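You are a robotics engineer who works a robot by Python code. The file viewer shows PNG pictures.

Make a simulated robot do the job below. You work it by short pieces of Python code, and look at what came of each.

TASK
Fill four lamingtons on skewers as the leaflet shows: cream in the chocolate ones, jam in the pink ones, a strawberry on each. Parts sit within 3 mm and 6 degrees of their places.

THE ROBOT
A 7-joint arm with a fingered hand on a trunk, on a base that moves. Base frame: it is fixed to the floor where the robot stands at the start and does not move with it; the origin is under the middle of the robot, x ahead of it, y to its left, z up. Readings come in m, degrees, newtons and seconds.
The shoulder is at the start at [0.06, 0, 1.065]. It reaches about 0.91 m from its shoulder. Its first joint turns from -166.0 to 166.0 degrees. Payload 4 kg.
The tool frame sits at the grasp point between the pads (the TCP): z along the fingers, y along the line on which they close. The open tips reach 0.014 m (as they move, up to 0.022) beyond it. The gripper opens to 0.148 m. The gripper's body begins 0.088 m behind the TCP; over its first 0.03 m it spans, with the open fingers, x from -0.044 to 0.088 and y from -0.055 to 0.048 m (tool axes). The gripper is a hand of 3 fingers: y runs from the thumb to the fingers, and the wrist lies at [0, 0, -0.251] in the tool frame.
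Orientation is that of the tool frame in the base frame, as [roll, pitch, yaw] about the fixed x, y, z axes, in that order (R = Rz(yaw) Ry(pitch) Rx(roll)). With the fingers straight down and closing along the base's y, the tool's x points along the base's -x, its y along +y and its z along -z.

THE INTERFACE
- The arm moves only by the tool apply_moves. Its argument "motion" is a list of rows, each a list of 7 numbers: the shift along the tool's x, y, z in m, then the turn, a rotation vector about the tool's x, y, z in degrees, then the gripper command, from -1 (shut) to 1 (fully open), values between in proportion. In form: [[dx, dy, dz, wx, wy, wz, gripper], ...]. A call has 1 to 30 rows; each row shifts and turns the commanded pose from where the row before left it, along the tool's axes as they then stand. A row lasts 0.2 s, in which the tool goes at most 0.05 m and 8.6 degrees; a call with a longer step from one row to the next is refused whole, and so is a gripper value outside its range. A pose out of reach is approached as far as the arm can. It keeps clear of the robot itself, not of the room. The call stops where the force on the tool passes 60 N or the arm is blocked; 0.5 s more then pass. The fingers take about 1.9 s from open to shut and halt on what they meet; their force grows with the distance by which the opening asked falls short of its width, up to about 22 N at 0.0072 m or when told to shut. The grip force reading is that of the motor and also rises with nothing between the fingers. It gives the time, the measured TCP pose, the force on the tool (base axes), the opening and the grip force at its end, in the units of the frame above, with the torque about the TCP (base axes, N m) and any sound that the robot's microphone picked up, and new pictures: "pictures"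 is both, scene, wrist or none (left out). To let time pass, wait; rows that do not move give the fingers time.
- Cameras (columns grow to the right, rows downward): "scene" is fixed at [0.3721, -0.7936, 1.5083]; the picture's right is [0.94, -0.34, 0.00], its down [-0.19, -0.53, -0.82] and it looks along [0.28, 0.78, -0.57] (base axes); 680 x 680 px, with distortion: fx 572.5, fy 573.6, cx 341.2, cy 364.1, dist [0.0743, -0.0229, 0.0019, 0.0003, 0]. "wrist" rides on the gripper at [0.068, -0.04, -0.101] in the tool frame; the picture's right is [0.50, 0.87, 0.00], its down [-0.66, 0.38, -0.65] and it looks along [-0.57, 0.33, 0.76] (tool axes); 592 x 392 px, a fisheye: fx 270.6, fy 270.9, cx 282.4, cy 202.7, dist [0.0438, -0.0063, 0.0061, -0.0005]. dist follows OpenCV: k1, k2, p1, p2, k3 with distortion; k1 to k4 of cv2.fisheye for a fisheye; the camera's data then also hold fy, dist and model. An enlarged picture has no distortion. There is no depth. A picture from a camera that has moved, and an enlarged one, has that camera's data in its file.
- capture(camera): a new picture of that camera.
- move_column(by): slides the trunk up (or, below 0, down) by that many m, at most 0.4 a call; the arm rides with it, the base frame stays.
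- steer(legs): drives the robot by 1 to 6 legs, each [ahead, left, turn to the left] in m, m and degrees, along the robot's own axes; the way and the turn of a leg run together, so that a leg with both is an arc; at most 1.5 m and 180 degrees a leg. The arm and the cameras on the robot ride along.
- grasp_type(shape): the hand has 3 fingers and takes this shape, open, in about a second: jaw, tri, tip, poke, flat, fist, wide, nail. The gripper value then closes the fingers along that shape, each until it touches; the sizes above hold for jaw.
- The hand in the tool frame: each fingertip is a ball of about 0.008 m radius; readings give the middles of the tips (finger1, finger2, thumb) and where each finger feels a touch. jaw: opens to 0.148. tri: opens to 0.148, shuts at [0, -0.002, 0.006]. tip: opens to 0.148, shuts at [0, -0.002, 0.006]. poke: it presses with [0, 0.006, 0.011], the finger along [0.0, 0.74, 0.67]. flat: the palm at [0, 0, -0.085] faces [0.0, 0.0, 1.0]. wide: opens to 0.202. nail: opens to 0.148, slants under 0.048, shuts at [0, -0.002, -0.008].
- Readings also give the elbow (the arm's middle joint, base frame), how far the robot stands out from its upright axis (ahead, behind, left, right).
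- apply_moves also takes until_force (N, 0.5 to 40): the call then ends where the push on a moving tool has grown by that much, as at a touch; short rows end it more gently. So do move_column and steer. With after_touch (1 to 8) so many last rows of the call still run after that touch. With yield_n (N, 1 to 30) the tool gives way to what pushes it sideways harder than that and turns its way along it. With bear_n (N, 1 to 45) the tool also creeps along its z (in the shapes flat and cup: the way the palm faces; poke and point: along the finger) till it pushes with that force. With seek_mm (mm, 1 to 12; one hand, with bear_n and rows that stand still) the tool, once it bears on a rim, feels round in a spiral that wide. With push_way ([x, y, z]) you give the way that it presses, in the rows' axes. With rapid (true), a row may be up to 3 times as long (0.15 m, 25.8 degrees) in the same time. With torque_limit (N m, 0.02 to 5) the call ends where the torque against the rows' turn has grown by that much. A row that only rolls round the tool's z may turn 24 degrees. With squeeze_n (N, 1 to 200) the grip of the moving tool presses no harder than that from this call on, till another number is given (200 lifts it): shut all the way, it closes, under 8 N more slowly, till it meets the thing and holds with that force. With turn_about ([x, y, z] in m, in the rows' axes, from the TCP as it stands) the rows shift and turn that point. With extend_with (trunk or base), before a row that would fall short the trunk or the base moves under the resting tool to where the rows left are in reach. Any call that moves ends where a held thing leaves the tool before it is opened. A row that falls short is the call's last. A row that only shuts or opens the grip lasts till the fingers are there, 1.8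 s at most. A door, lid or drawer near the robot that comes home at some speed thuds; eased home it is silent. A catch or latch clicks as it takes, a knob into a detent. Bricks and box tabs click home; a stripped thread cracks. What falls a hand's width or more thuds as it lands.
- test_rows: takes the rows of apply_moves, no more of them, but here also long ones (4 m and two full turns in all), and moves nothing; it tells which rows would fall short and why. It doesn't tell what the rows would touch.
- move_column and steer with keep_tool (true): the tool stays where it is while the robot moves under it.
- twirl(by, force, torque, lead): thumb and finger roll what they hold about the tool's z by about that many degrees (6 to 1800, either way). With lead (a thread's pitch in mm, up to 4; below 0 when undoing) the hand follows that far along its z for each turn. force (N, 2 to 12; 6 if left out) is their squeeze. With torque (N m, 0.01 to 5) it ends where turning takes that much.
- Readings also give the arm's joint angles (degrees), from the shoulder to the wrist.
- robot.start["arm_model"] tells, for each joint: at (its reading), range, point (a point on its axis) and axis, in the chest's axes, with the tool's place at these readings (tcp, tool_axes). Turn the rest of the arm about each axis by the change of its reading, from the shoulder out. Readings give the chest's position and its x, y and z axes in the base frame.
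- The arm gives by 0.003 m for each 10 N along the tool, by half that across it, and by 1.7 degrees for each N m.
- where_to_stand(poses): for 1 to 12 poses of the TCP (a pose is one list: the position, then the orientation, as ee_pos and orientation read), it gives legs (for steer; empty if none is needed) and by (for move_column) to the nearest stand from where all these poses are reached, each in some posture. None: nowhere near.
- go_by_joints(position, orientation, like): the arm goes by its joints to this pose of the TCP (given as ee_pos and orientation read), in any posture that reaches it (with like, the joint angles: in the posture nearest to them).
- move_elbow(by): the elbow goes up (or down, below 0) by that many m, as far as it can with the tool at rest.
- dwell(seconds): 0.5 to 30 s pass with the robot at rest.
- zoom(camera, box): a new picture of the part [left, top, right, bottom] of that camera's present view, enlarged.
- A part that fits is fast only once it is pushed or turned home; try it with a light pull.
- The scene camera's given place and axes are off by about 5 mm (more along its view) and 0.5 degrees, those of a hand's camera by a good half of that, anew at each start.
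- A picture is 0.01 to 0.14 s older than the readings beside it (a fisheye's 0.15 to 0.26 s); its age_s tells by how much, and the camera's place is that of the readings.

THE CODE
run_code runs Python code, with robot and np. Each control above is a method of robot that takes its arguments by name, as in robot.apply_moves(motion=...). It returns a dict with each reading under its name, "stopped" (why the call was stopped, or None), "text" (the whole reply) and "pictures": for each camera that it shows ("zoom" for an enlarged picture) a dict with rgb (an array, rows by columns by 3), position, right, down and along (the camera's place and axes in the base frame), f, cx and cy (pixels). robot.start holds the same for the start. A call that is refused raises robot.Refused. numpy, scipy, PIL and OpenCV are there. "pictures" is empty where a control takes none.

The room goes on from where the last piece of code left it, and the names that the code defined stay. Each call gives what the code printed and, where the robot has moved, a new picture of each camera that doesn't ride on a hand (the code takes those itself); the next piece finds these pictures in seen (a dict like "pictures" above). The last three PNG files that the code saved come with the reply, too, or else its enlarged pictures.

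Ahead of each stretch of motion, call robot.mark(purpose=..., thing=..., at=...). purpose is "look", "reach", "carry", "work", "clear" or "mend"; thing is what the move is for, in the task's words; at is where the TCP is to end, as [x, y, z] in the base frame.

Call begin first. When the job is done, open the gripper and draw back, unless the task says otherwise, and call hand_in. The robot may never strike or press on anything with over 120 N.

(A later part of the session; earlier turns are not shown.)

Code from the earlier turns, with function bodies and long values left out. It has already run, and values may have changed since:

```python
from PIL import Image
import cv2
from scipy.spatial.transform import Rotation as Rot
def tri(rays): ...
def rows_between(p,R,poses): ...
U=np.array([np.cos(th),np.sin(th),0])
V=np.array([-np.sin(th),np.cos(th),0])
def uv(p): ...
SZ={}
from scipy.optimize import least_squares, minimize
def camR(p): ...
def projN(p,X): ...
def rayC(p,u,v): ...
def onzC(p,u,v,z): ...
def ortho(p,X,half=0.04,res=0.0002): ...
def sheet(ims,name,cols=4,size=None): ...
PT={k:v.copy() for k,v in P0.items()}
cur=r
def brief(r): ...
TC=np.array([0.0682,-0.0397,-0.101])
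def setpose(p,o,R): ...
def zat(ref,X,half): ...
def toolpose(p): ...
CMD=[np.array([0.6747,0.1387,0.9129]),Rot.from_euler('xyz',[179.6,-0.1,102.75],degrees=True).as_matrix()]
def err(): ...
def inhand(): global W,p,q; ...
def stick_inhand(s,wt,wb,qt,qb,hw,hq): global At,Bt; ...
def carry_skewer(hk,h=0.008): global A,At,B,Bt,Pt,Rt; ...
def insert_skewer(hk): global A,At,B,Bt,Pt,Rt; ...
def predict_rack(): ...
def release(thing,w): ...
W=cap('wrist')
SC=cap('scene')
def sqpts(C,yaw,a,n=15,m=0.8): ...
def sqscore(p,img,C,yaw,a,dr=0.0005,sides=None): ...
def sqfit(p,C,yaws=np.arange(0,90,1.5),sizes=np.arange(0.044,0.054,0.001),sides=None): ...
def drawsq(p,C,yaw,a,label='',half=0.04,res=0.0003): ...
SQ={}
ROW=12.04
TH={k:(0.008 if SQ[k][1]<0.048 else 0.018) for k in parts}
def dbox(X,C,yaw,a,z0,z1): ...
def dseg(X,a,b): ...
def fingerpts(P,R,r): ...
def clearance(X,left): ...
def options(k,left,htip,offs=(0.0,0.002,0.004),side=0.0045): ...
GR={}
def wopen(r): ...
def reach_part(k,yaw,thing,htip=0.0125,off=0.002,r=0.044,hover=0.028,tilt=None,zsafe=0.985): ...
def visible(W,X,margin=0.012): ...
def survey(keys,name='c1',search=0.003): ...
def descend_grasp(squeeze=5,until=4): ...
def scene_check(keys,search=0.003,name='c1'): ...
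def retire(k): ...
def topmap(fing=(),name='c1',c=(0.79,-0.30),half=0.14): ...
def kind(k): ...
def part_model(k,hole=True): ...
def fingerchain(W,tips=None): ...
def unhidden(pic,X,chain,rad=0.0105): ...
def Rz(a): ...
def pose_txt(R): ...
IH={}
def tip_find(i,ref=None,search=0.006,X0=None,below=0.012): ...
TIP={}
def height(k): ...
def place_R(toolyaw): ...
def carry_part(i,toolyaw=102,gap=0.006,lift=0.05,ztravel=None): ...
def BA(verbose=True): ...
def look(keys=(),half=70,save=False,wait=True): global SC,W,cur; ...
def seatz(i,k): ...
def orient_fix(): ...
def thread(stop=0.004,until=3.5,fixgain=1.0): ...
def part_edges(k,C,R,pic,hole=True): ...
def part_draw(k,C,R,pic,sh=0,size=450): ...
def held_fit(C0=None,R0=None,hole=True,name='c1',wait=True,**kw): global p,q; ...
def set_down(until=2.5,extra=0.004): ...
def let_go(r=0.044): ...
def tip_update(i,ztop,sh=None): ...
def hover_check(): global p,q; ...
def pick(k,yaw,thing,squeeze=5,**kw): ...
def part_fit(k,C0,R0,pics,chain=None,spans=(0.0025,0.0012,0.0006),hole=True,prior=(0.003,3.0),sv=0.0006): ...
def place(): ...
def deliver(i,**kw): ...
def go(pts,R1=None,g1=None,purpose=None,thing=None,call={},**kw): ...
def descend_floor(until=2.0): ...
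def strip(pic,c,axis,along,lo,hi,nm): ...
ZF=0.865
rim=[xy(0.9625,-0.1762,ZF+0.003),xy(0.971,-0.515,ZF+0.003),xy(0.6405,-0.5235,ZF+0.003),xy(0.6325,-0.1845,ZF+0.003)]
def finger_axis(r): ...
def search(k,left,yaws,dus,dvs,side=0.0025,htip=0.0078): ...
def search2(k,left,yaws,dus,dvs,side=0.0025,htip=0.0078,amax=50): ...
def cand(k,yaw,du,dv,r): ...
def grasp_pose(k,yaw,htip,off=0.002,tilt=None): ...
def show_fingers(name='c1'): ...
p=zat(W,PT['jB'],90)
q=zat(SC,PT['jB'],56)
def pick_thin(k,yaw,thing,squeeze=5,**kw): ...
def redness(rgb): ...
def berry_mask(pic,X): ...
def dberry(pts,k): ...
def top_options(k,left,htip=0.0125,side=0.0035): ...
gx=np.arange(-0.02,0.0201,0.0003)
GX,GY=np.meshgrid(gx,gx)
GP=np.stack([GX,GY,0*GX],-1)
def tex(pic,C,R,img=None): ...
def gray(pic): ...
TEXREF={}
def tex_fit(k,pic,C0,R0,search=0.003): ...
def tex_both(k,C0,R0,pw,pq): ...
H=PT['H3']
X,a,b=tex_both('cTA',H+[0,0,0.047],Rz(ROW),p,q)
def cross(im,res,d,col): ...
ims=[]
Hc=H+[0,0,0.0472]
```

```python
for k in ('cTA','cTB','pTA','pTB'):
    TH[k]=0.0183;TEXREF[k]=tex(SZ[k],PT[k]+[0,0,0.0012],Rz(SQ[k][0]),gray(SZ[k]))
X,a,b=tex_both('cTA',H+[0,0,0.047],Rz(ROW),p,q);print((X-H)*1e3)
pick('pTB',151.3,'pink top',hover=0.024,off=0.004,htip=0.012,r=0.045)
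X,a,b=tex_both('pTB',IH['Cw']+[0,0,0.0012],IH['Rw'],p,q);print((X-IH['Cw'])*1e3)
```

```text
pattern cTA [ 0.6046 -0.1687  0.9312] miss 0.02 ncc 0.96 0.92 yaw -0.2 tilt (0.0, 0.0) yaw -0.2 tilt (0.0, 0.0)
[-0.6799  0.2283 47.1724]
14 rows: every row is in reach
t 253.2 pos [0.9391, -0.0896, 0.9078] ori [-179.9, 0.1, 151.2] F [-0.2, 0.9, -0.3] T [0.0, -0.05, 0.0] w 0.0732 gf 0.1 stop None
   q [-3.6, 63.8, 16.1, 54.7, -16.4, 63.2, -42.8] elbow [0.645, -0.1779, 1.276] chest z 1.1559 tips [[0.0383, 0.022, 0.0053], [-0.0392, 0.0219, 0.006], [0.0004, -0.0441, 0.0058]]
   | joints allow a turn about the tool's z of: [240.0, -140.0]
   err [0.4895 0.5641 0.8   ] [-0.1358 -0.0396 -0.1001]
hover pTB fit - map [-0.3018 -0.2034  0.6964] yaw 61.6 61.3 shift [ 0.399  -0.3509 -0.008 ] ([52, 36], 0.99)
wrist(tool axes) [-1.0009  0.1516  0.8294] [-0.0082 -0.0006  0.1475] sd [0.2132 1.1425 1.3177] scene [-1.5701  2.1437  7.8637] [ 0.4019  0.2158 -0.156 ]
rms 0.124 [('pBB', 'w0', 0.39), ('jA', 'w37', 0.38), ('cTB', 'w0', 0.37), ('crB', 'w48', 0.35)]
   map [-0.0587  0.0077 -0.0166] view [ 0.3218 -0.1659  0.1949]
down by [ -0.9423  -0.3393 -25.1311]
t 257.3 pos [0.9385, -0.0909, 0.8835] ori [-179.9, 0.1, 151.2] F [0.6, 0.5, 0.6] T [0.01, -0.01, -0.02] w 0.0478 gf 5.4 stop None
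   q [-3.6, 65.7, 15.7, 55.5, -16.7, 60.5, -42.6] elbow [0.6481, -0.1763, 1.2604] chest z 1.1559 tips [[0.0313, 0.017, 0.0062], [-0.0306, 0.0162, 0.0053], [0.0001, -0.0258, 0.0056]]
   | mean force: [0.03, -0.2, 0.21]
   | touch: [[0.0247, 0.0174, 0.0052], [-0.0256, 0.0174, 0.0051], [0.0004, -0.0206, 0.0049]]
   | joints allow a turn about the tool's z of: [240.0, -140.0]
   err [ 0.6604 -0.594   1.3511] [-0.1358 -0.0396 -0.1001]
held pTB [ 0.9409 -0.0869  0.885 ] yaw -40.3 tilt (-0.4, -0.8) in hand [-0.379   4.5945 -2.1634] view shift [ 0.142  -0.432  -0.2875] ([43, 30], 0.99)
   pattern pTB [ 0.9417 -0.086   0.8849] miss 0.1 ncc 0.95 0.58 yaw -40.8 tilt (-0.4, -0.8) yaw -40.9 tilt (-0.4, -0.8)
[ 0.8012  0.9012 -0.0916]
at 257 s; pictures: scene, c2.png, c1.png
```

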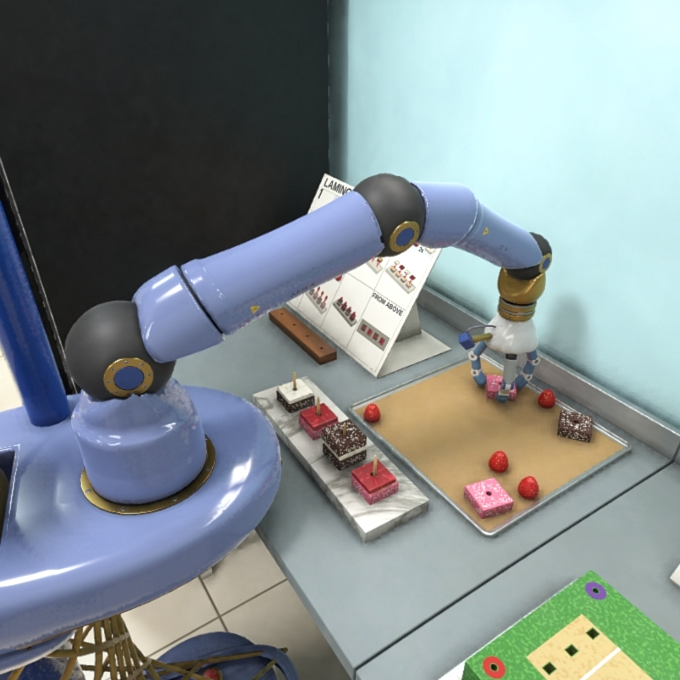

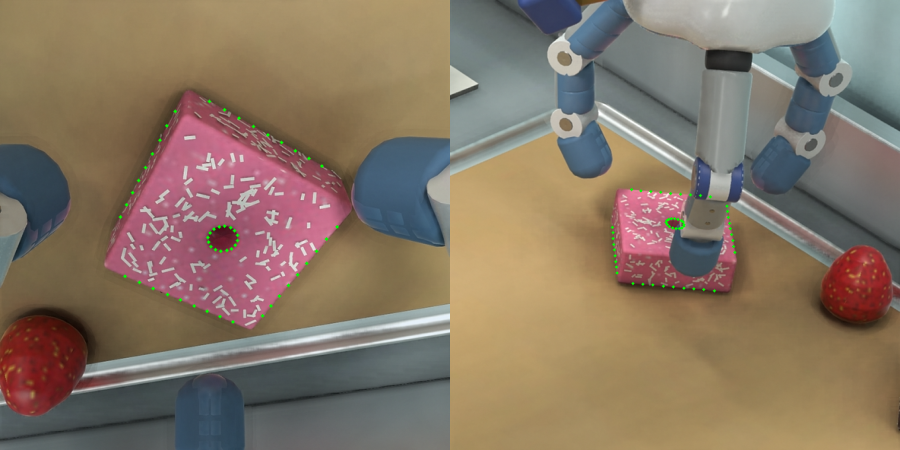

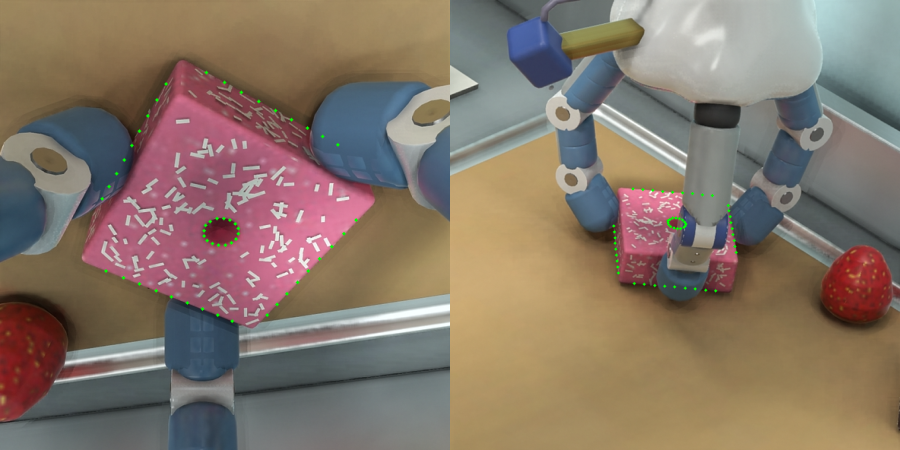

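```python
def top_check():
    k=GR['k'];H=PT['H%d'%GR['i']];X,a,b=tex_both(k,H+[0,0,0.047],Rz(ROW),p,q);print('   pattern off',(X-H)*1e3)
    ims=[]
    for pic in (p,q):
        c=H+[0,0,0.046];im=ortho(pic,c,0.03,0.00015).copy();cross(im,0.00015,np.zeros(3),(0,255,0));P,_=sqpts(c,ROW,0.0495,12,1.0);n=im.shape[0]//2
        for Y in P.reshape(-1,3):cv2.circle(im,(int(round(n-(Y-c)@V/0.00015)),int(round(n-(Y-c)@U/0.00015))),1,(0,255,0),-1)
        ims.append(im)
    sheet(ims,'c3')
deliver(2,gap=0.007);top_check()
```

```text
tip check [-0.3574 -1.9672 -0.0059]
15 rows: every row is in reach
t 260.7 pos [0.5834, -0.0911, 0.9698] ori [-179.0, 0.3, 101.4] F [-0.2, 0.6, 0.1] T [0.01, -0.02, -0.02] w 0.0464 gf 4.7 stop None
   q [-13.8, 9.0, 11.1, 141.0, -3.3, 31.2, 16.2] elbow [0.4141, -0.1785, 1.4845] chest z 1.1559 tips [[0.0314, 0.0177, 0.0061], [-0.0297, 0.0176, 0.0057], [0.0003, -0.0245, 0.0047]]
   | touch: [[0.0254, 0.0179, 0.0057], [-0.024, 0.0181, 0.0064], [-0.0001, -0.0191, 0.005]]
   | joints allow a turn about the tool's z of: [220.0, -250.0]
   err [-0.826   0.4449 -1.3825] [-0.1751  0.0504 -0.1286]
held pTB [ 0.5893 -0.0901  0.9722] yaw -0.2 tilt (1.4, 0.0) in hand [ 0.0626  5.6625 -2.2306] view shift [ 0.3832 -0.198   0.0119] ([43, 41], 0.99)
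   hole - tip [0.0034 0.9118 5.966 ]
t 263.3 pos [0.5825, -0.0919, 0.9328] ori [179.5, 0.5, 101.4] F [-0.8, 0.6, -0.3] T [0.03, 0.0, 0.02] w 0.0464 gf 4.8 stop None
   q [-16.4, 15.2, 8.9, 143.3, -8.1, 21.4, 21.3] elbow [0.4469, -0.1664, 1.4683] chest z 1.1559 tips [[0.0314, 0.0177, 0.0061], [-0.0297, 0.0176, 0.0057], [0.0003, -0.0245, 0.0047]]
   | touch: [[0.0253, 0.0174, 0.0064], [-0.0253, 0.0185, 0.0061], [0.0001, -0.0189, 0.0052]]
   | joints allow a turn about the tool's z of: [220.0, -250.0]
   err [-0.8255  0.1392  0.3071] [-0.0733 -0.017  -0.3344]
held pTB [ 0.5889 -0.0917  0.9349] yaw -0.1 tilt (-0.0, -0.1) in hand [-0.0116  5.5944 -2.3561] view shift [ 0.2909 -0.3576 -0.2592] ([27, 25], 0.94)
   middle - hole [ 0.3041 -0.9731] over seat 4.7
set down: went 4.3 of 4.7 stopped in row 6:  [0.7, 0.8, 1.4] ['touch: [[0.0251, 0.0181, 0.0065], [-0.0255, 0.0173, 0.0064], [0.0002, -0.0187, 0.0045]]']
held pTB [ 0.589  -0.0903  0.9308] yaw 0.1 tilt (-0.1, -0.3) in hand [-0.1374  5.4261 -2.9676] view shift [ 0.0248 -0.3515 -0.305 ] ([35, 33], 1.0)
PLACED pTB on 2 off [0.3417 0.4188] height err 0.6 yaw 0.1 tilt (-0.1, -0.3)
   pattern pTB [ 0.5896 -0.09    0.9312] miss 0.12 ncc 0.94 0.91 yaw -0.2 tilt (0.0, 0.0) yaw -0.3 tilt (0.0, 0.0)
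   pattern off [ 1.0086  0.6921 47.262 ]
at 267 s; pictures: scene, c1.png, c3.png
```

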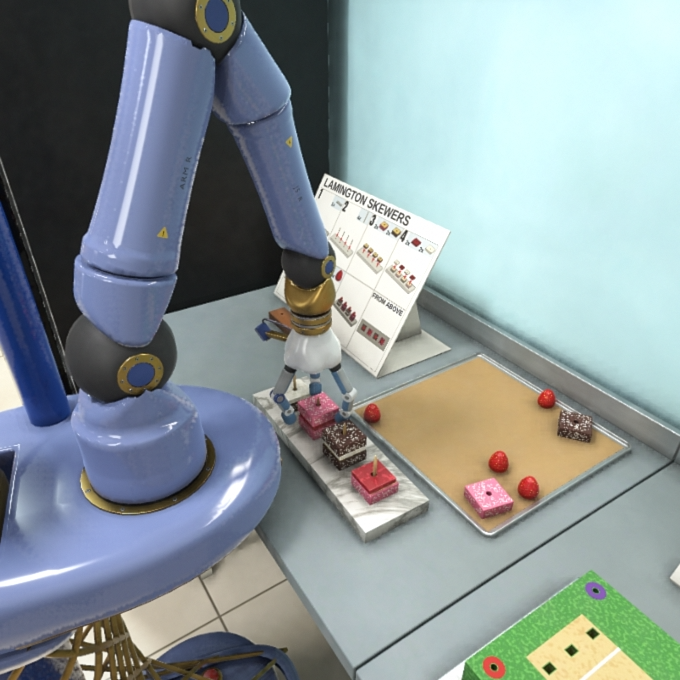

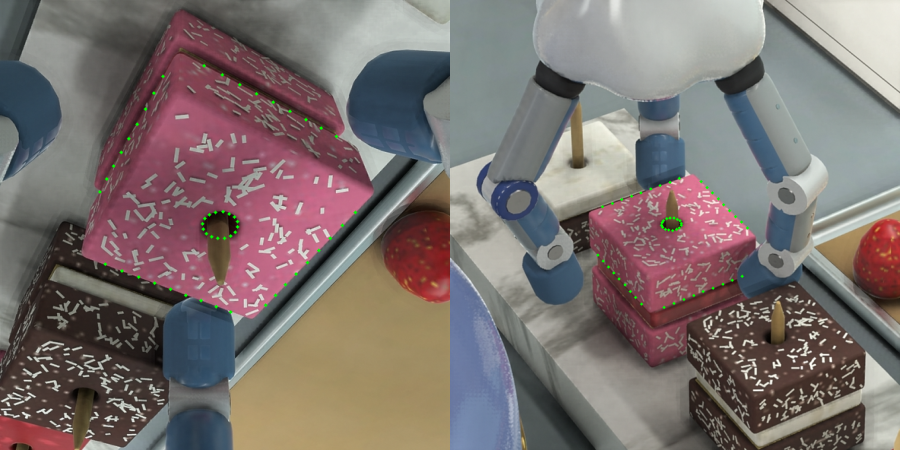

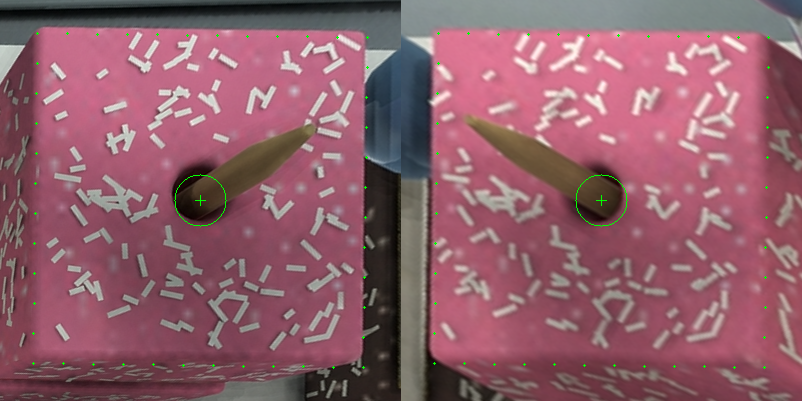

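```python
pick('pTA',90.9,'pink top',hover=0.021,off=0.004,htip=0.015,r=0.044)
```

```text
12 rows: every row is in reach
t 269.7 pos [0.7706, -0.3131, 0.9064] ori [179.9, 0.3, 90.9] F [-0.2, 0.0, -0.7] T [0.02, 0.0, -0.01] w 0.071 gf 0.0 stop None
   q [12.7, 37.5, -1.2, 107.1, 0.8, 35.2, -15.1] elbow [0.5598, -0.2578, 1.3997] chest z 1.1559 tips [[0.0373, 0.0215, 0.0063], [-0.0377, 0.0216, 0.007], [0.0001, -0.0436, 0.0054]]
   | joints allow a turn about the tool's z of: [240.0, -210.0]
   err [ 0.2978 -1.262  -0.6   ] [-0.2984 -0.1047  0.0003]
hover pTA fit - map [0.0016 0.1359 0.4267] yaw 0.9 0.9 shift [ 0.0714 -0.2817 -0.1751] ([52, 50], 1.0)
wrist(tool axes) [-1.0298  0.1974  0.8395] [-0.003  -0.0078  0.1306] sd [0.2041 1.1406 1.3165] scene [-1.5603  1.9184  7.8511] [ 0.3886  0.2159 -0.1572]
rms 0.125 [('pBB', 'w0', 0.4), ('cTB', 'w0', 0.4), ('jA', 'w37', 0.38), ('crB', 'w48', 0.35)]
   map [ 0.085   0.0826 -0.063 ] view [-0.0333 -0.2048  0.0673]
down by [  0.2142   0.8909 -21.2814]
t 273.3 pos [0.7703, -0.3112, 0.8861] ori [179.8, 0.3, 90.9] F [0.0, -0.5, -0.1] T [0.0, -0.01, 0.01] w 0.0475 gf 5.4 stop None
   q [12.6, 40.1, -1.1, 107.0, 0.8, 32.6, -15.0] elbow [0.5677, -0.2571, 1.3888] chest z 1.1559 tips [[0.0311, 0.0166, 0.0054], [-0.0307, 0.016, 0.0068], [0.0001, -0.0267, 0.0048]]
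   | mean force: [-0.04, -0.16, 0.09]
   | touch: [[0.0251, 0.017, 0.0057], [-0.0247, 0.0154, 0.0061], [0.0005, -0.0212, 0.0049]]
   | joints allow a turn about the tool's z of: [240.0, -210.0]
   err [-0.3206  0.1888  0.5914] [-0.2968 -0.2047  0.0005]
held pTA [ 0.7755 -0.311   0.884 ] yaw -10.9 tilt (0.1, 0.1) in hand [0.1669 5.0838 2.0757] view shift [ 0.3515 -0.2047  0.1409] ([44, 42], 0.98)
at 273 s; pictures: scene, c2.png, c1.png
```

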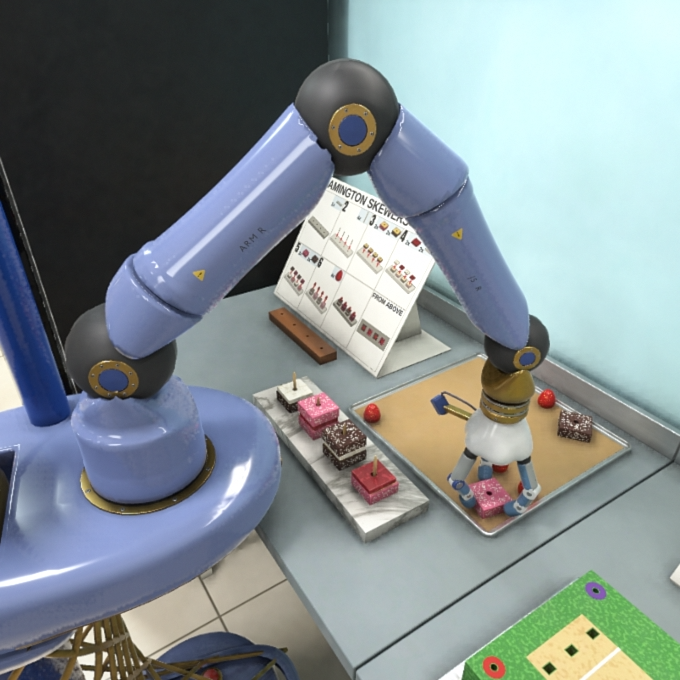

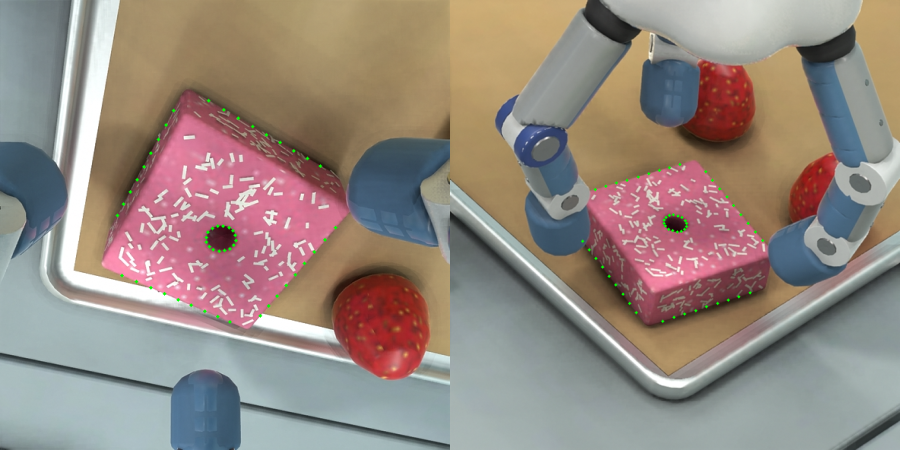

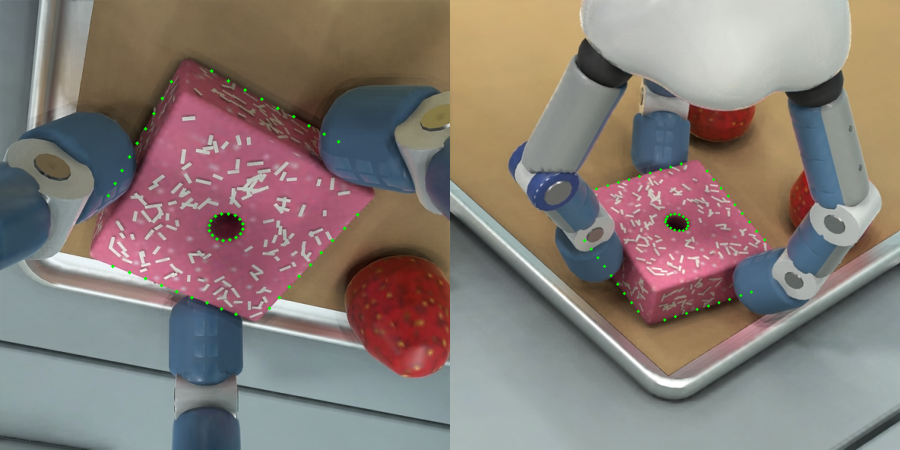

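```python
def shifted(pic):
    c=dict(pic);setpose(c,pic['position']+(IH['Pt']-toolpose(W)[0]),camR(pic));return c
BW={'sC':[shifted(zat(W,PT['sC'],49))]}
deliver(4,gap=0.007);top_check()
```

```text
tip check [-0.4712 -1.4847 -0.0003]
10 rows: every row is in reach
t 275.8 pos [0.6162, -0.2475, 0.9753] ori [179.7, 0.2, 102.0] F [0.6, 0.1, -0.4] T [-0.01, 0.02, -0.02] w 0.0482 gf 4.7 stop None
   q [10.4, 8.6, 2.3, 139.7, -0.9, 31.3, -19.2] elbow [0.4173, -0.2193, 1.4845] chest z 1.1559 tips [[0.0311, 0.0166, 0.0054], [-0.0296, 0.0168, 0.0063], [0.0001, -0.0267, 0.0048]]
   | touch: [[0.0254, 0.017, 0.0065], [-0.0251, 0.0168, 0.006], [0.0003, -0.02, 0.0047]]
   | joints allow a turn about the tool's z of: [200.0, -160.0]
   err [-1.1543  1.2229  0.0029] [ 0.0358 -0.0002  0.137 ]
held pTA [ 0.6214 -0.2464  0.974 ] yaw -0.3 tilt (0.2, 0.2) in hand [0.1947 4.4755 1.7255] view shift [ 0.6942 -0.2824  0.1762] ([43, 42], 0.99)
   hole - tip [-0.9305  1.0418  7.7517]
t 278.6 pos [0.617, -0.2504, 0.9352] ori [179.7, 0.2, 101.9] F [-0.7, -0.4, -0.3] T [0.01, 0.02, -0.02] w 0.0477 gf 5.5 stop None
   q [10.3, 15.9, 1.8, 140.8, -1.6, 22.9, -18.9] elbow [0.4558, -0.227, 1.4695] chest z 1.1559 tips [[0.0311, 0.0181, 0.0063], [-0.0296, 0.0168, 0.0063], [0.0006, -0.0268, 0.0052]]
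   | touch: [[0.0252, 0.0182, 0.0055], [-0.0252, 0.0168, 0.0058], [0.0003, -0.0202, 0.0052]]
   | joints allow a turn about the tool's z of: [260.0, -220.0]
   err [-0.7096 -1.3786 -0.2461] [ 0.0358 -0.0002  0.037 ]
held pTA [ 0.6223 -0.2488  0.9342] yaw -0.3 tilt (0.8, 0.1) in hand [0.2464 4.714  1.2903] view shift [ 0.5701 -0.168   0.1883] ([27, 26], 0.98)
   middle - hole [ 0.0307 -1.5698] over seat 4.0
set down: went 3.0 of 4.0 stopped in row 6:  [0.8, -0.3, 1.3] ['touch: [[0.0243, 0.0173, 0.0065], [-0.0246, 0.0173, 0.0063], [0.0003, -0.0199, 0.0055]]']
held pTA [ 0.6227 -0.2475  0.931 ] yaw -0.1 tilt (-0.2, -0.5) in hand [0.1447 4.2419 0.6231] view shift [ 0.0412 -0.6031 -0.3935] ([36, 35], 0.99)
PLACED pTA on 4 off [ 0.5427 -0.2916] height err 0.8 yaw -0.1 tilt (-0.2, -0.5)
   pattern pTA [ 0.6231 -0.247   0.9312] miss 0.18 ncc 0.94 0.96 yaw -0.2 tilt (0.0, 0.0) yaw -0.3 tilt (0.0, 0.0)
   pattern off [ 1.0065  0.229  47.3029]
at 282 s; pictures: scene, c1.png, c3.png
```

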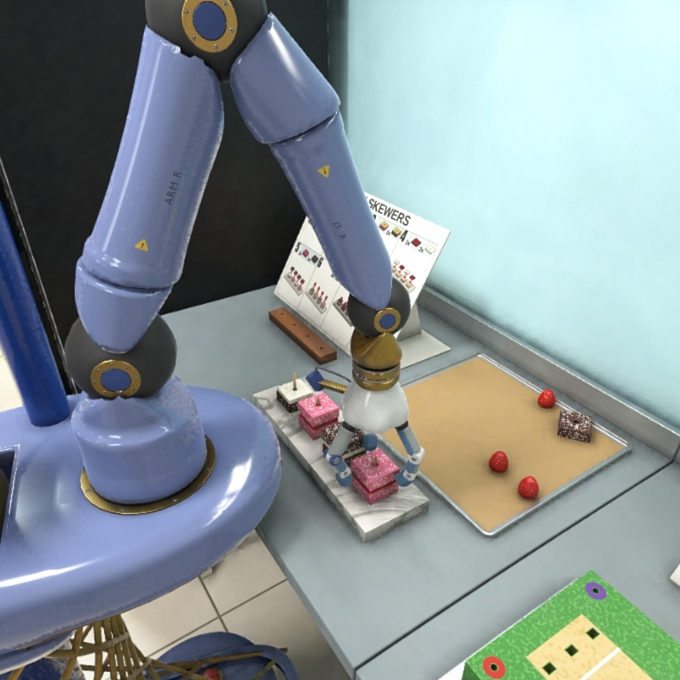

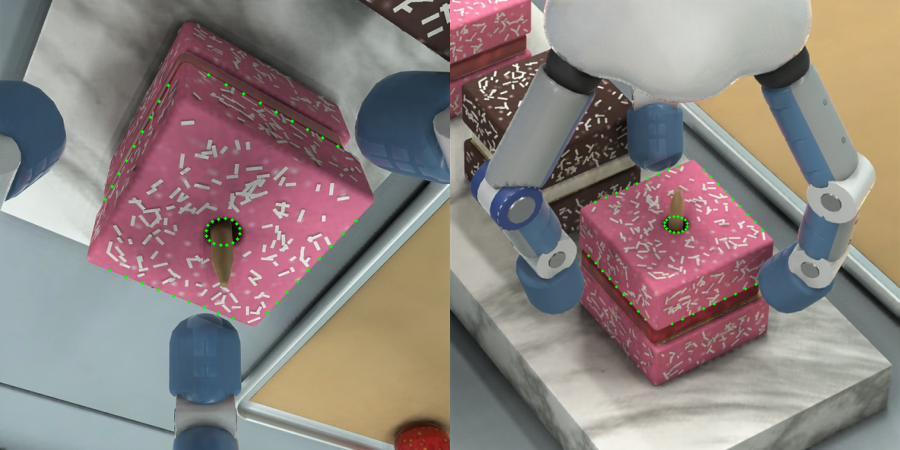

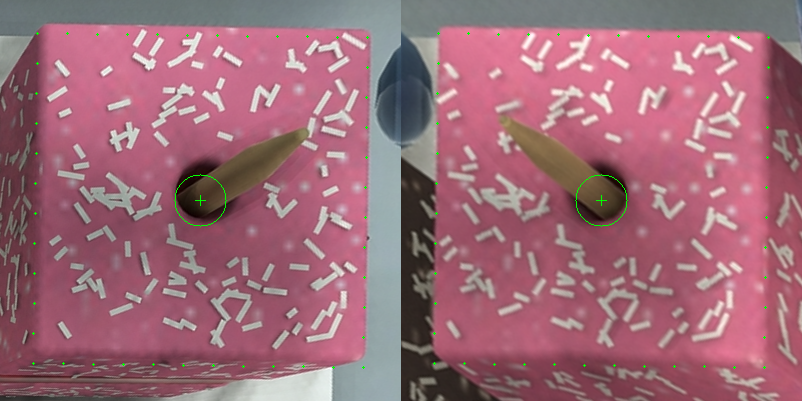

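```python
import inspect
print(rim)
look(save=True)
Image.fromarray(SC['rgb']).save('s.png')
z=zat(SC,PT['cTB'],56);Image.fromarray(z['rgb']).save('z.png')
print(cur['text'])
```

```text
[array([0.9777, 0.0406, 0.868 ]), array([ 1.0607, -0.288 ,  0.868 ]), array([ 0.7402, -0.3692,  0.868 ]), array([ 0.6576, -0.0404,  0.868 ])]
clock: 282.2
ee_pos: [0.618, -0.2481, 0.9322]
orientation: [179.6, 0.2, 101.8]
ft_force: [0.5, 0.1, 0.6]
mean force: [-0.15, -0.28, 0.53]
ft_torque: [-0.01, 0.03, -0.03]
grip_width: 0.0721
gripper_force: 0.1
shape: jaw
fingertips: [[0.0378, 0.0222, 0.0061], [-0.0374, 0.0212, 0.0056], [-0.0005, -0.0426, 0.0047]]
joint angles: [10.0, 16.6, 1.8, 140.9, -1.6, 22.1, -18.5]
elbow: [0.4565, -0.2249, 1.467]
joints allow a turn about the tool's z of: [260.0, -220.0]
trunk travel left (down, up): [-0.59, 0.0]
robot x, y, heading: [0.2665, -0.2065, -0.1]
stands out: [0.405, 0.327, 0.322, 0.304]
chest position: [0.2709, -0.2065, 1.1559]
chest axes: [[1.0, 0.0008, 0.0], [-0.0008, 1.0, -0.0001], [0.0, 0.0001, 1.0]]
at 282 s; pictures: w.png, s.png, z.png
```

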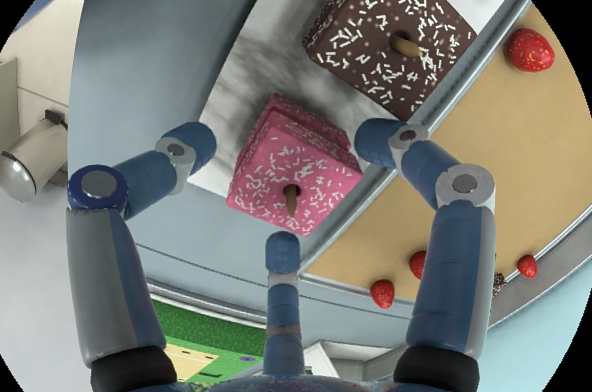

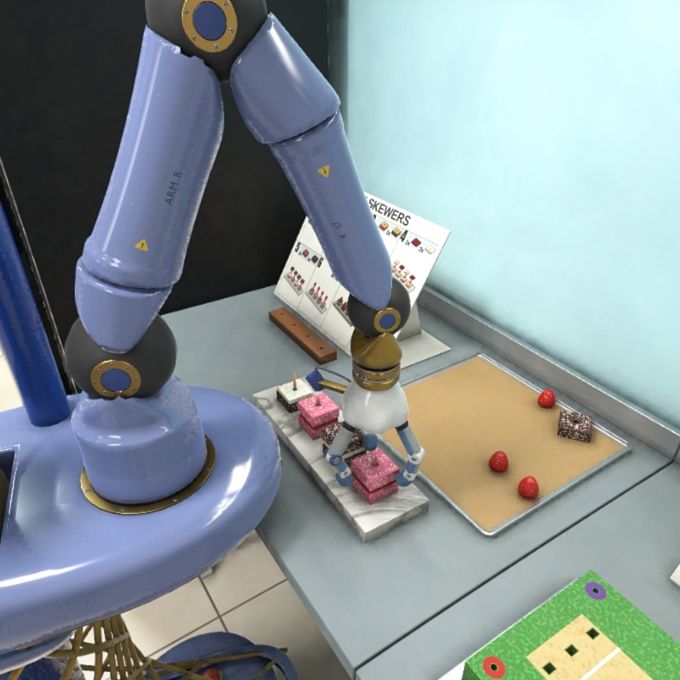

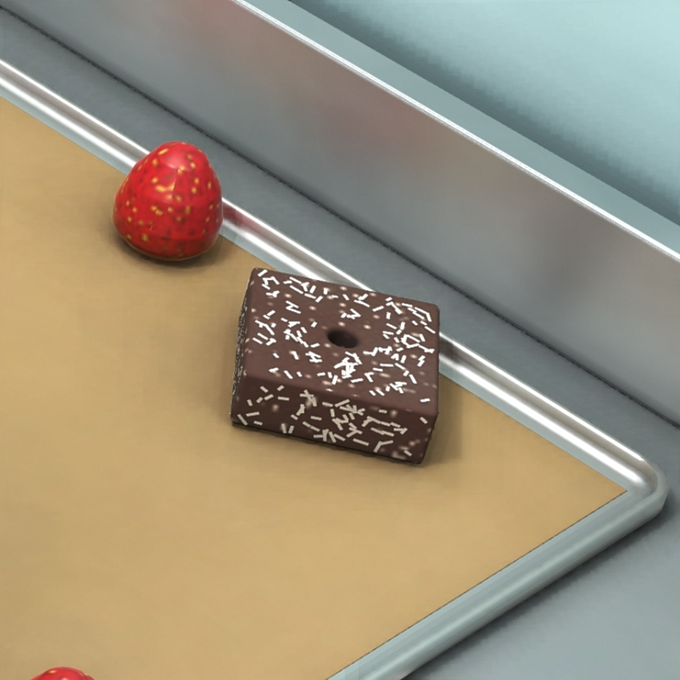

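```python
for px in [(10,15),(670,420)]:print('foot',uv(onzC(z,*px,0.860)))
for px in [(250,8),(670,250)]:
    for zz in (0.90,0.91,0.92):print('top',zz,uv(onzC(z,*px,zz)))
print([uv(r_) for r_ in rim])
def tiltvec(deg,duv):
    d=duv[0]*U+duv[1]*V;d/=np.linalg.norm(d);return np.cross([0,0,1],d)*deg
SH=np.array([0.3304,-0.2063])
for deg in (3,3.5,4,4.5):
    tv=tiltvec(deg,(-0.97,0.24));P,R=grasp_pose('cTB',139.7,0.0128,0.006,tv)
    wr=P+R@[0,0,-0.251];print(deg,P,'wrist dist',np.linalg.norm(wr[:2]-SH))
    rows=rows_between(CMD[0],CMD[1],[(P+[0,0,0.085],R,0),(P+[0,0,0.024],R,0),(P,R,0),(P-[0,0,0.002],R,0)]);print(robot.test_rows(motion=rows)['text'].split('\n')[0])
    for a in (30,150,270):
        d=np.array([np.cos(np.radians(a)),np.sin(np.radians(a)),0]);t=P+R@(d*0.044+[0,0,0.006]);kn=P+R@(d*0.06+[0,0,-0.04])
        print('   tip',uv(t),round(t[2]-ZF,4),'kn',uv(kn),round(kn[2],3),'berry',dberry(np.linspace(t,kn,8),'sD')-0.009,'box',dbox(t,PT['cTB'],49.7,0.05,ZF,ZF+0.02)-0.008)
    cam=P+R@TC;print('   cam',uv(cam),cam[2])
```

```text
foot [ 0.9963 -0.2533]
foot [ 1.0008 -0.4912]
top 0.9 [ 1.0109 -0.3271]
top 0.91 [ 0.9972 -0.3358]
top 0.92 [ 0.9836 -0.3445]
top 0.9 [ 1.0136 -0.4695]
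top 0.91 [ 0.9999 -0.4758]
top 0.92 [ 0.9862 -0.4821]
[array([ 0.9625, -0.1762]), array([ 0.971, -0.515]), array([ 0.6405, -0.5235]), array([ 0.6325, -0.1845])]
3 [ 0.9933 -0.2252  0.8836] wrist dist 0.649988723884064
every row is in reach
   tip [ 0.9141 -0.3952] 0.0118 kn [ 0.9098 -0.3788] 0.922 berry 0.01115033194371687 box 0.005084450609966283
   tip [ 0.9598 -0.4561] 0.0149 kn [ 0.9722 -0.4618] 0.927 berry 0.0680571643023656 box 0.005062978318518055
   tip [ 0.8843 -0.4654] 0.0111 kn [ 0.8691 -0.4744] 0.922 berry 0.08738550573590127 box 0.016972682885503215
   cam [ 0.8413 -0.4069] 0.9803753533745303
3.5 [ 0.9932 -0.2252  0.8836] wrist dist 0.6477515471446986
every row is in reach
   tip [ 0.9141 -0.3952] 0.0116 kn [ 0.9094 -0.3787] 0.922 berry 0.011140566358004029 box 0.005076989790895853
   tip [ 0.9598 -0.4561] 0.0152 kn [ 0.9718 -0.4617] 0.927 berry 0.06805921375838682 box 0.005047766027630872
   tip [ 0.8843 -0.4654] 0.0109 kn [ 0.8688 -0.4743] 0.921 berry 0.08738415511254997 box 0.016962821439478734
   cam [ 0.8405 -0.4067] 0.9796102390778291
4 [ 0.9932 -0.2252  0.8835] wrist dist 0.6455158536980155
every row is in reach
   tip [ 0.9141 -0.3952] 0.0114 kn [ 0.9091 -0.3786] 0.922 berry 0.011130980864302796 box 0.005068382683452381
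   tip [ 0.9598 -0.4561] 0.0156 kn [ 0.9713 -0.4616] 0.928 berry 0.06806111918556824 box 0.005030216503792623
   tip [ 0.8843 -0.4654] 0.0106 kn [ 0.8684 -0.4742] 0.921 berry 0.08738289936511313 box 0.016951444870139686
   cam [ 0.8396 -0.4065] 0.9788373715372478
4.5 [ 0.9931 -0.2252  0.8835] wrist dist 0.6432818138054975
every row is in reach
   tip [ 0.9141 -0.3952] 0.0113 kn [ 0.9087 -0.3785] 0.922 berry 0.011121576337044173 box 0.005058629943100329
   tip [ 0.9597 -0.4561] 0.0159 kn [ 0.9709 -0.4615] 0.928 berry 0.06806288044767476 box 0.005010331083468052
   tip [ 0.8843 -0.4654] 0.0103 kn [ 0.868  -0.4741] 0.92 berry 0.08738173859240846 box 0.01693855404385594
   cam [ 0.8387 -0.4063] 0.9780568096096418
at 282 s; pictures: scene
```

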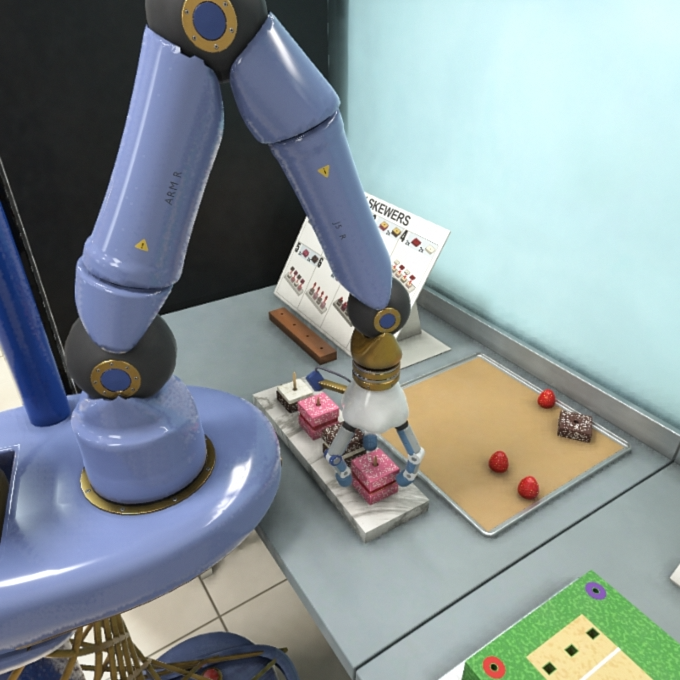

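```python
tv=tiltvec(3.5,(-0.97,0.24))
reach_part('cTB',139.7,'chocolate top',htip=0.0123,off=0.006,r=0.044,hover=0.026,tilt=tv)
hover_check()
Image.fromarray(W['rgb']).save('w.png')
BW['sD']=zat(W,PT['sD'],60);Image.fromarray(BW['sD']['rgb']).save('z.png')
```

```text
14 rows: every row is in reach
t 285.4 pos [0.9937, -0.226, 0.9077] ori [177.6, 2.5, 139.4] F [-0.7, 0.2, 0.7] T [-0.01, 0.01, 0.03] w 0.0721 gf 0.1 stop None
   q [5.0, 71.4, 9.8, 37.6, -9.8, 67.9, -48.1] elbow [0.66, -0.2294, 1.2264] chest z 1.1559 tips [[0.0388, 0.0217, 0.0053], [-0.0374, 0.0212, 0.0056], [-0.0005, -0.0426, 0.0047]]
   | joints allow a turn about the tool's z of: [230.0, -130.0]
   err [ 0.4941 -0.8394 -1.3575] [ 0.2818  0.0401 -0.239 ]
hover cTB fit - map [-0.1522 -0.2736  0.3428] yaw 50.0 49.7 shift [ 0.7194 -0.1917  0.7216] ([52, 36], 0.93)
wrist(tool axes) [-1.0736  0.2267  1.4051] [ 0.0025 -0.0104  0.139 ] sd [0.2011 1.1476 1.3213] scene [-1.5154  2.4329  8.4414] [ 0.3906  0.2144 -0.146 ]
rms 0.124 [('cTB', 'w0', 0.41), ('pBB', 'w0', 0.4), ('jA', 'w37', 0.38), ('crB', 'w48', 0.34)]
   map [-0.1949 -0.032  -0.5844] view [ 0.8061 -0.0198  0.5224]
at 286 s; pictures: scene, c2.png, w.png, z.png
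```

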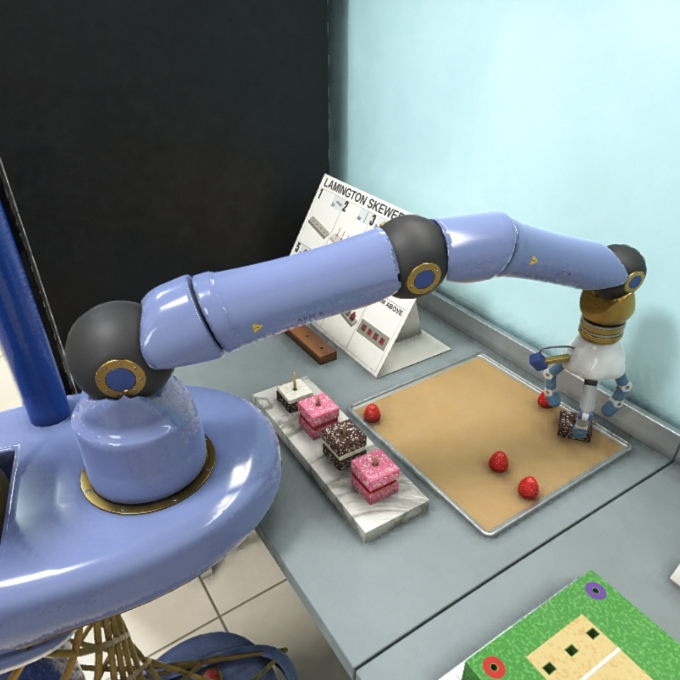

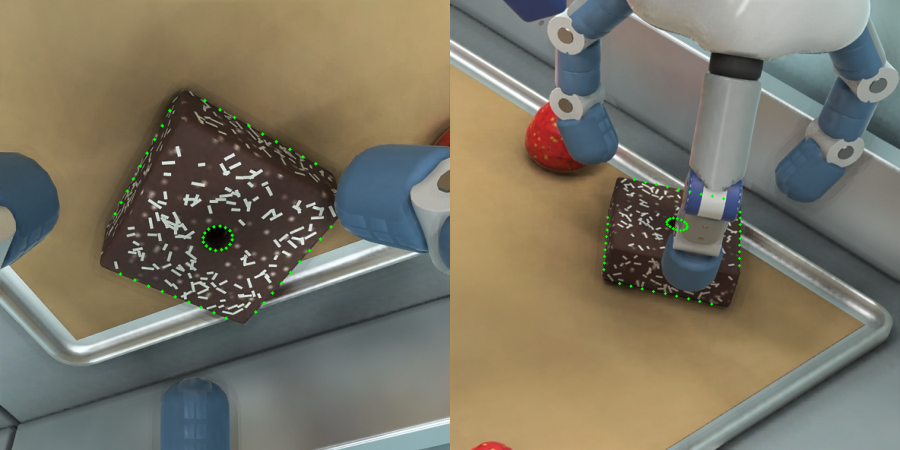

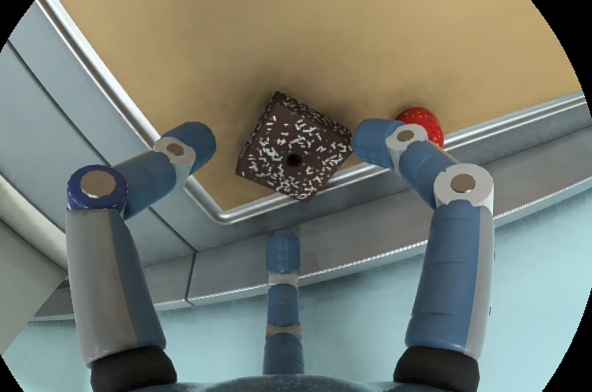

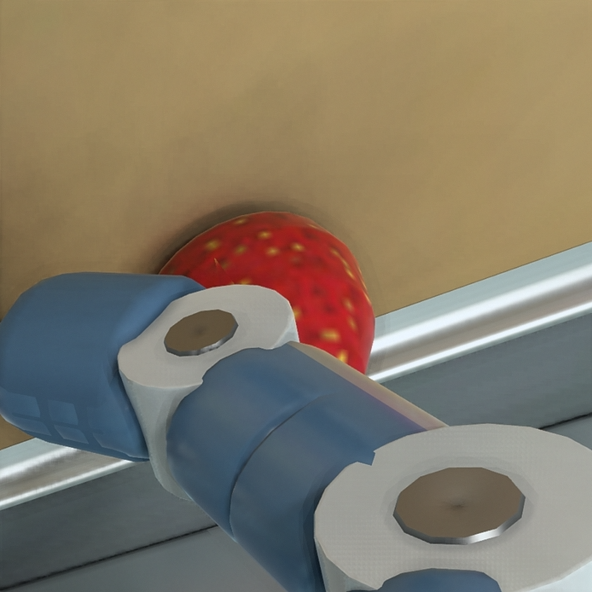

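```python
ok=descend_grasp(5);print(ok);brief(cur)
if ok:
    held_fit(PT['cTB'],Rz(SQ['cTB'][0]),wait=False)
    print([l for l in cur['text'].split('\n') if l.startswith(('touch','sound'))])
    R=place_R(102);tgt=TIP[1]+[0,0,0.007+height('cTB')]-R@IH['C'];print(tgt,Rot.from_matrix(R).as_euler('xyz',degrees=True),np.linalg.norm((tgt+R@[0,0,-0.251])[:2]-SH))
```

```text
down by [ -1.6858   1.2454 -26.1689]
t 289.3 pos [0.992, -0.2247, 0.8828] ori [177.6, 2.5, 139.4] F [-0.3, 0.4, 1.0] T [0.01, -0.01, 0.03] w 0.045 gf 4.7 stop None
   q [4.9, 72.9, 9.6, 39.3, -9.9, 64.6, -47.8] elbow [0.6635, -0.2302, 1.2187] chest z 1.1559 tips [[0.0316, 0.0181, 0.0067], [-0.0302, 0.0162, 0.0063], [0.0, -0.0239, 0.0054]]
   | mean force: [-0.09, 0.05, 0.2]
   | touch: [[0.026, 0.0183, 0.0057], [-0.0237, 0.0157, 0.0057], [-0.0002, -0.0189, 0.0061]]
   | joints allow a turn about the tool's z of: [230.0, -130.0]
   err [ 0.307  -0.491   0.3865] [ 0.2818  0.0401 -0.239 ]
True
t 289.3 pos [0.992, -0.2247, 0.8828] ori [177.6, 2.5, 139.4] F [-0.3, 0.4, 1.0] T [0.01, -0.01, 0.03] w 0.045 gf 4.7 stop None
   q [4.9, 72.9, 9.6, 39.3, -9.9, 64.6, -47.8] elbow [0.6635, -0.2302, 1.2187] chest z 1.1559 tips [[0.0316, 0.0181, 0.0067], [-0.0302, 0.0162, 0.0063], [0.0, -0.0239, 0.0054]]
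   | mean force: [-0.09, 0.05, 0.2]
   | touch: [[0.026, 0.0183, 0.0057], [-0.0237, 0.0157, 0.0057], [-0.0002, -0.0189, 0.0061]]
   | joints allow a turn about the tool's z of: [230.0, -130.0]
held cTB [ 0.996  -0.2192  0.8847] yaw 37.3 tilt (-0.0, 0.8) in hand [ 0.936   7.0789 -1.2045] view shift [ 0.2086 -0.3591 -0.0768] ([44, 21], 0.98)
['touch: [[0.026, 0.0183, 0.0057], [-0.0237, 0.0157, 0.0057], [-0.0002, -0.0189, 0.0061]]']
[ 0.5656 -0.0152  0.9717] [176.9927   2.1205 102.085 ] 0.2958317834910828
at 289 s; pictures: scene, c1.png
```

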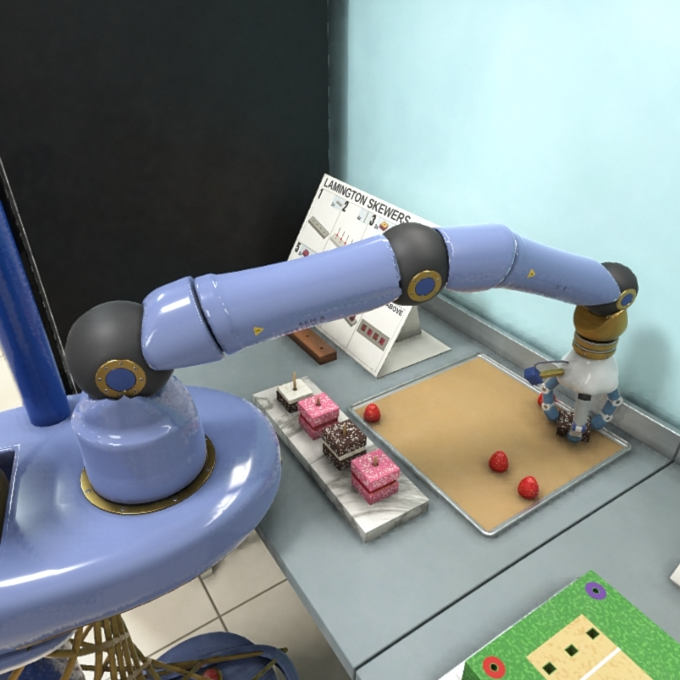

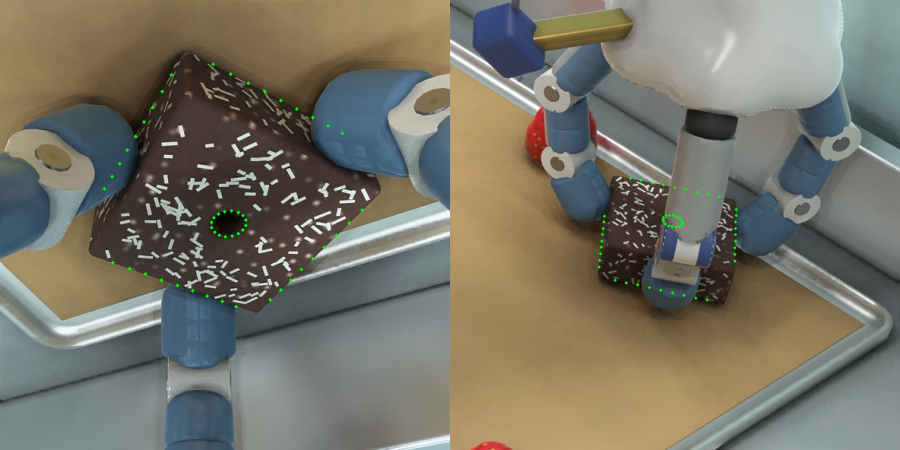

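```python
deliver(1,gap=0.007);top_check()
```

```text
tip check [-0.3308 -0.0616 -0.5536]
18 rows: every row is in reach
t 293.2 pos [0.566, -0.0146, 0.9701] ori [176.9, 2.4, 102.0] F [0.3, -0.4, 0.0] T [-0.01, 0.02, -0.01] w 0.0449 gf 5.0 stop None
   q [-34.5, 10.7, 7.8, 138.3, -9.9, 30.0, 38.8] elbow [0.4082, -0.1481, 1.4773] chest z 1.1559 tips [[0.0316, 0.0181, 0.0067], [-0.03, 0.0172, 0.0064], [0.0, -0.0239, 0.0054]]
   | touch: [[0.0262, 0.0182, 0.0061], [-0.0238, 0.0169, 0.006], [0.0001, -0.0167, 0.0064]]
   | joints allow a turn about the tool's z of: [200.0, -260.0]
   err [ 0.4381  0.6166 -1.6436] [-0.254  -0.1489 -0.0814]
held cTB [ 0.5731 -0.0126  0.9723] yaw 0.1 tilt (-0.2, -0.2) in hand [ 0.9901  7.6254 -1.4428] view shift [ 0.4137 -0.1717  0.0059] ([43, 40], 1.0)
   hole - tip [0.98   0.2897 6.0078]
t 295.8 pos [0.5643, -0.015, 0.9328] ori [176.9, 2.3, 102.0] F [0.4, 0.7, -0.2] T [0.0, 0.03, 0.0] w 0.0449 gf 5.1 stop None
   q [-36.6, 17.4, 5.8, 139.6, -13.6, 22.3, 42.7] elbow [0.4348, -0.1228, 1.4637] chest z 1.1559 tips [[0.0316, 0.0181, 0.0067], [-0.03, 0.0172, 0.0064], [0.0, -0.0239, 0.0054]]
   | touch: [[0.0255, 0.0183, 0.0055], [-0.0239, 0.0168, 0.0054], [0.0002, -0.0162, 0.0063]]
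   | joints allow a turn about the tool's z of: [210.0, -270.0]
   err [-0.2544  0.0521  0.2931] [-0.1562 -0.1281 -0.0814]
held cTB [ 0.5723 -0.0129  0.9343] yaw -0.1 tilt (-0.6, -0.3) in hand [ 0.7253  7.7145 -1.2786] view shift [ 0.5301 -0.4399 -0.3409] ([27, 24], 1.0)
   middle - hole [ 0.3514 -0.3504] over seat 4.7
set down: went 4.6 of 4.7 stopped in row 5:  [0.2, 0.2, 1.3] ['touch: [[0.0263, 0.0186, 0.0064], [-0.024, 0.0175, 0.0062], [0.0005, -0.0167, 0.0055]]']
held cTB [ 0.5724 -0.0123  0.9298] yaw -0.0 tilt (-0.2, -0.3) in hand [ 0.7749  7.6867 -1.8595] view shift [ 0.1676 -0.5199 -0.4754] ([35, 32], 1.0)
PLACED cTB on 1 off [0.3846 0.1966] height err 0.2 yaw -0.0 tilt (-0.2, -0.3)
   pattern cTB [ 0.5731 -0.012   0.9303] miss 0.1 ncc 0.96 0.93 yaw -0.1 tilt (0.0, 0.0) yaw -0.2 tilt (0.0, 0.0)
   pattern off [ 1.0834  0.5647 46.8613]
at 300 s; pictures: scene, c1.png, c3.png
```

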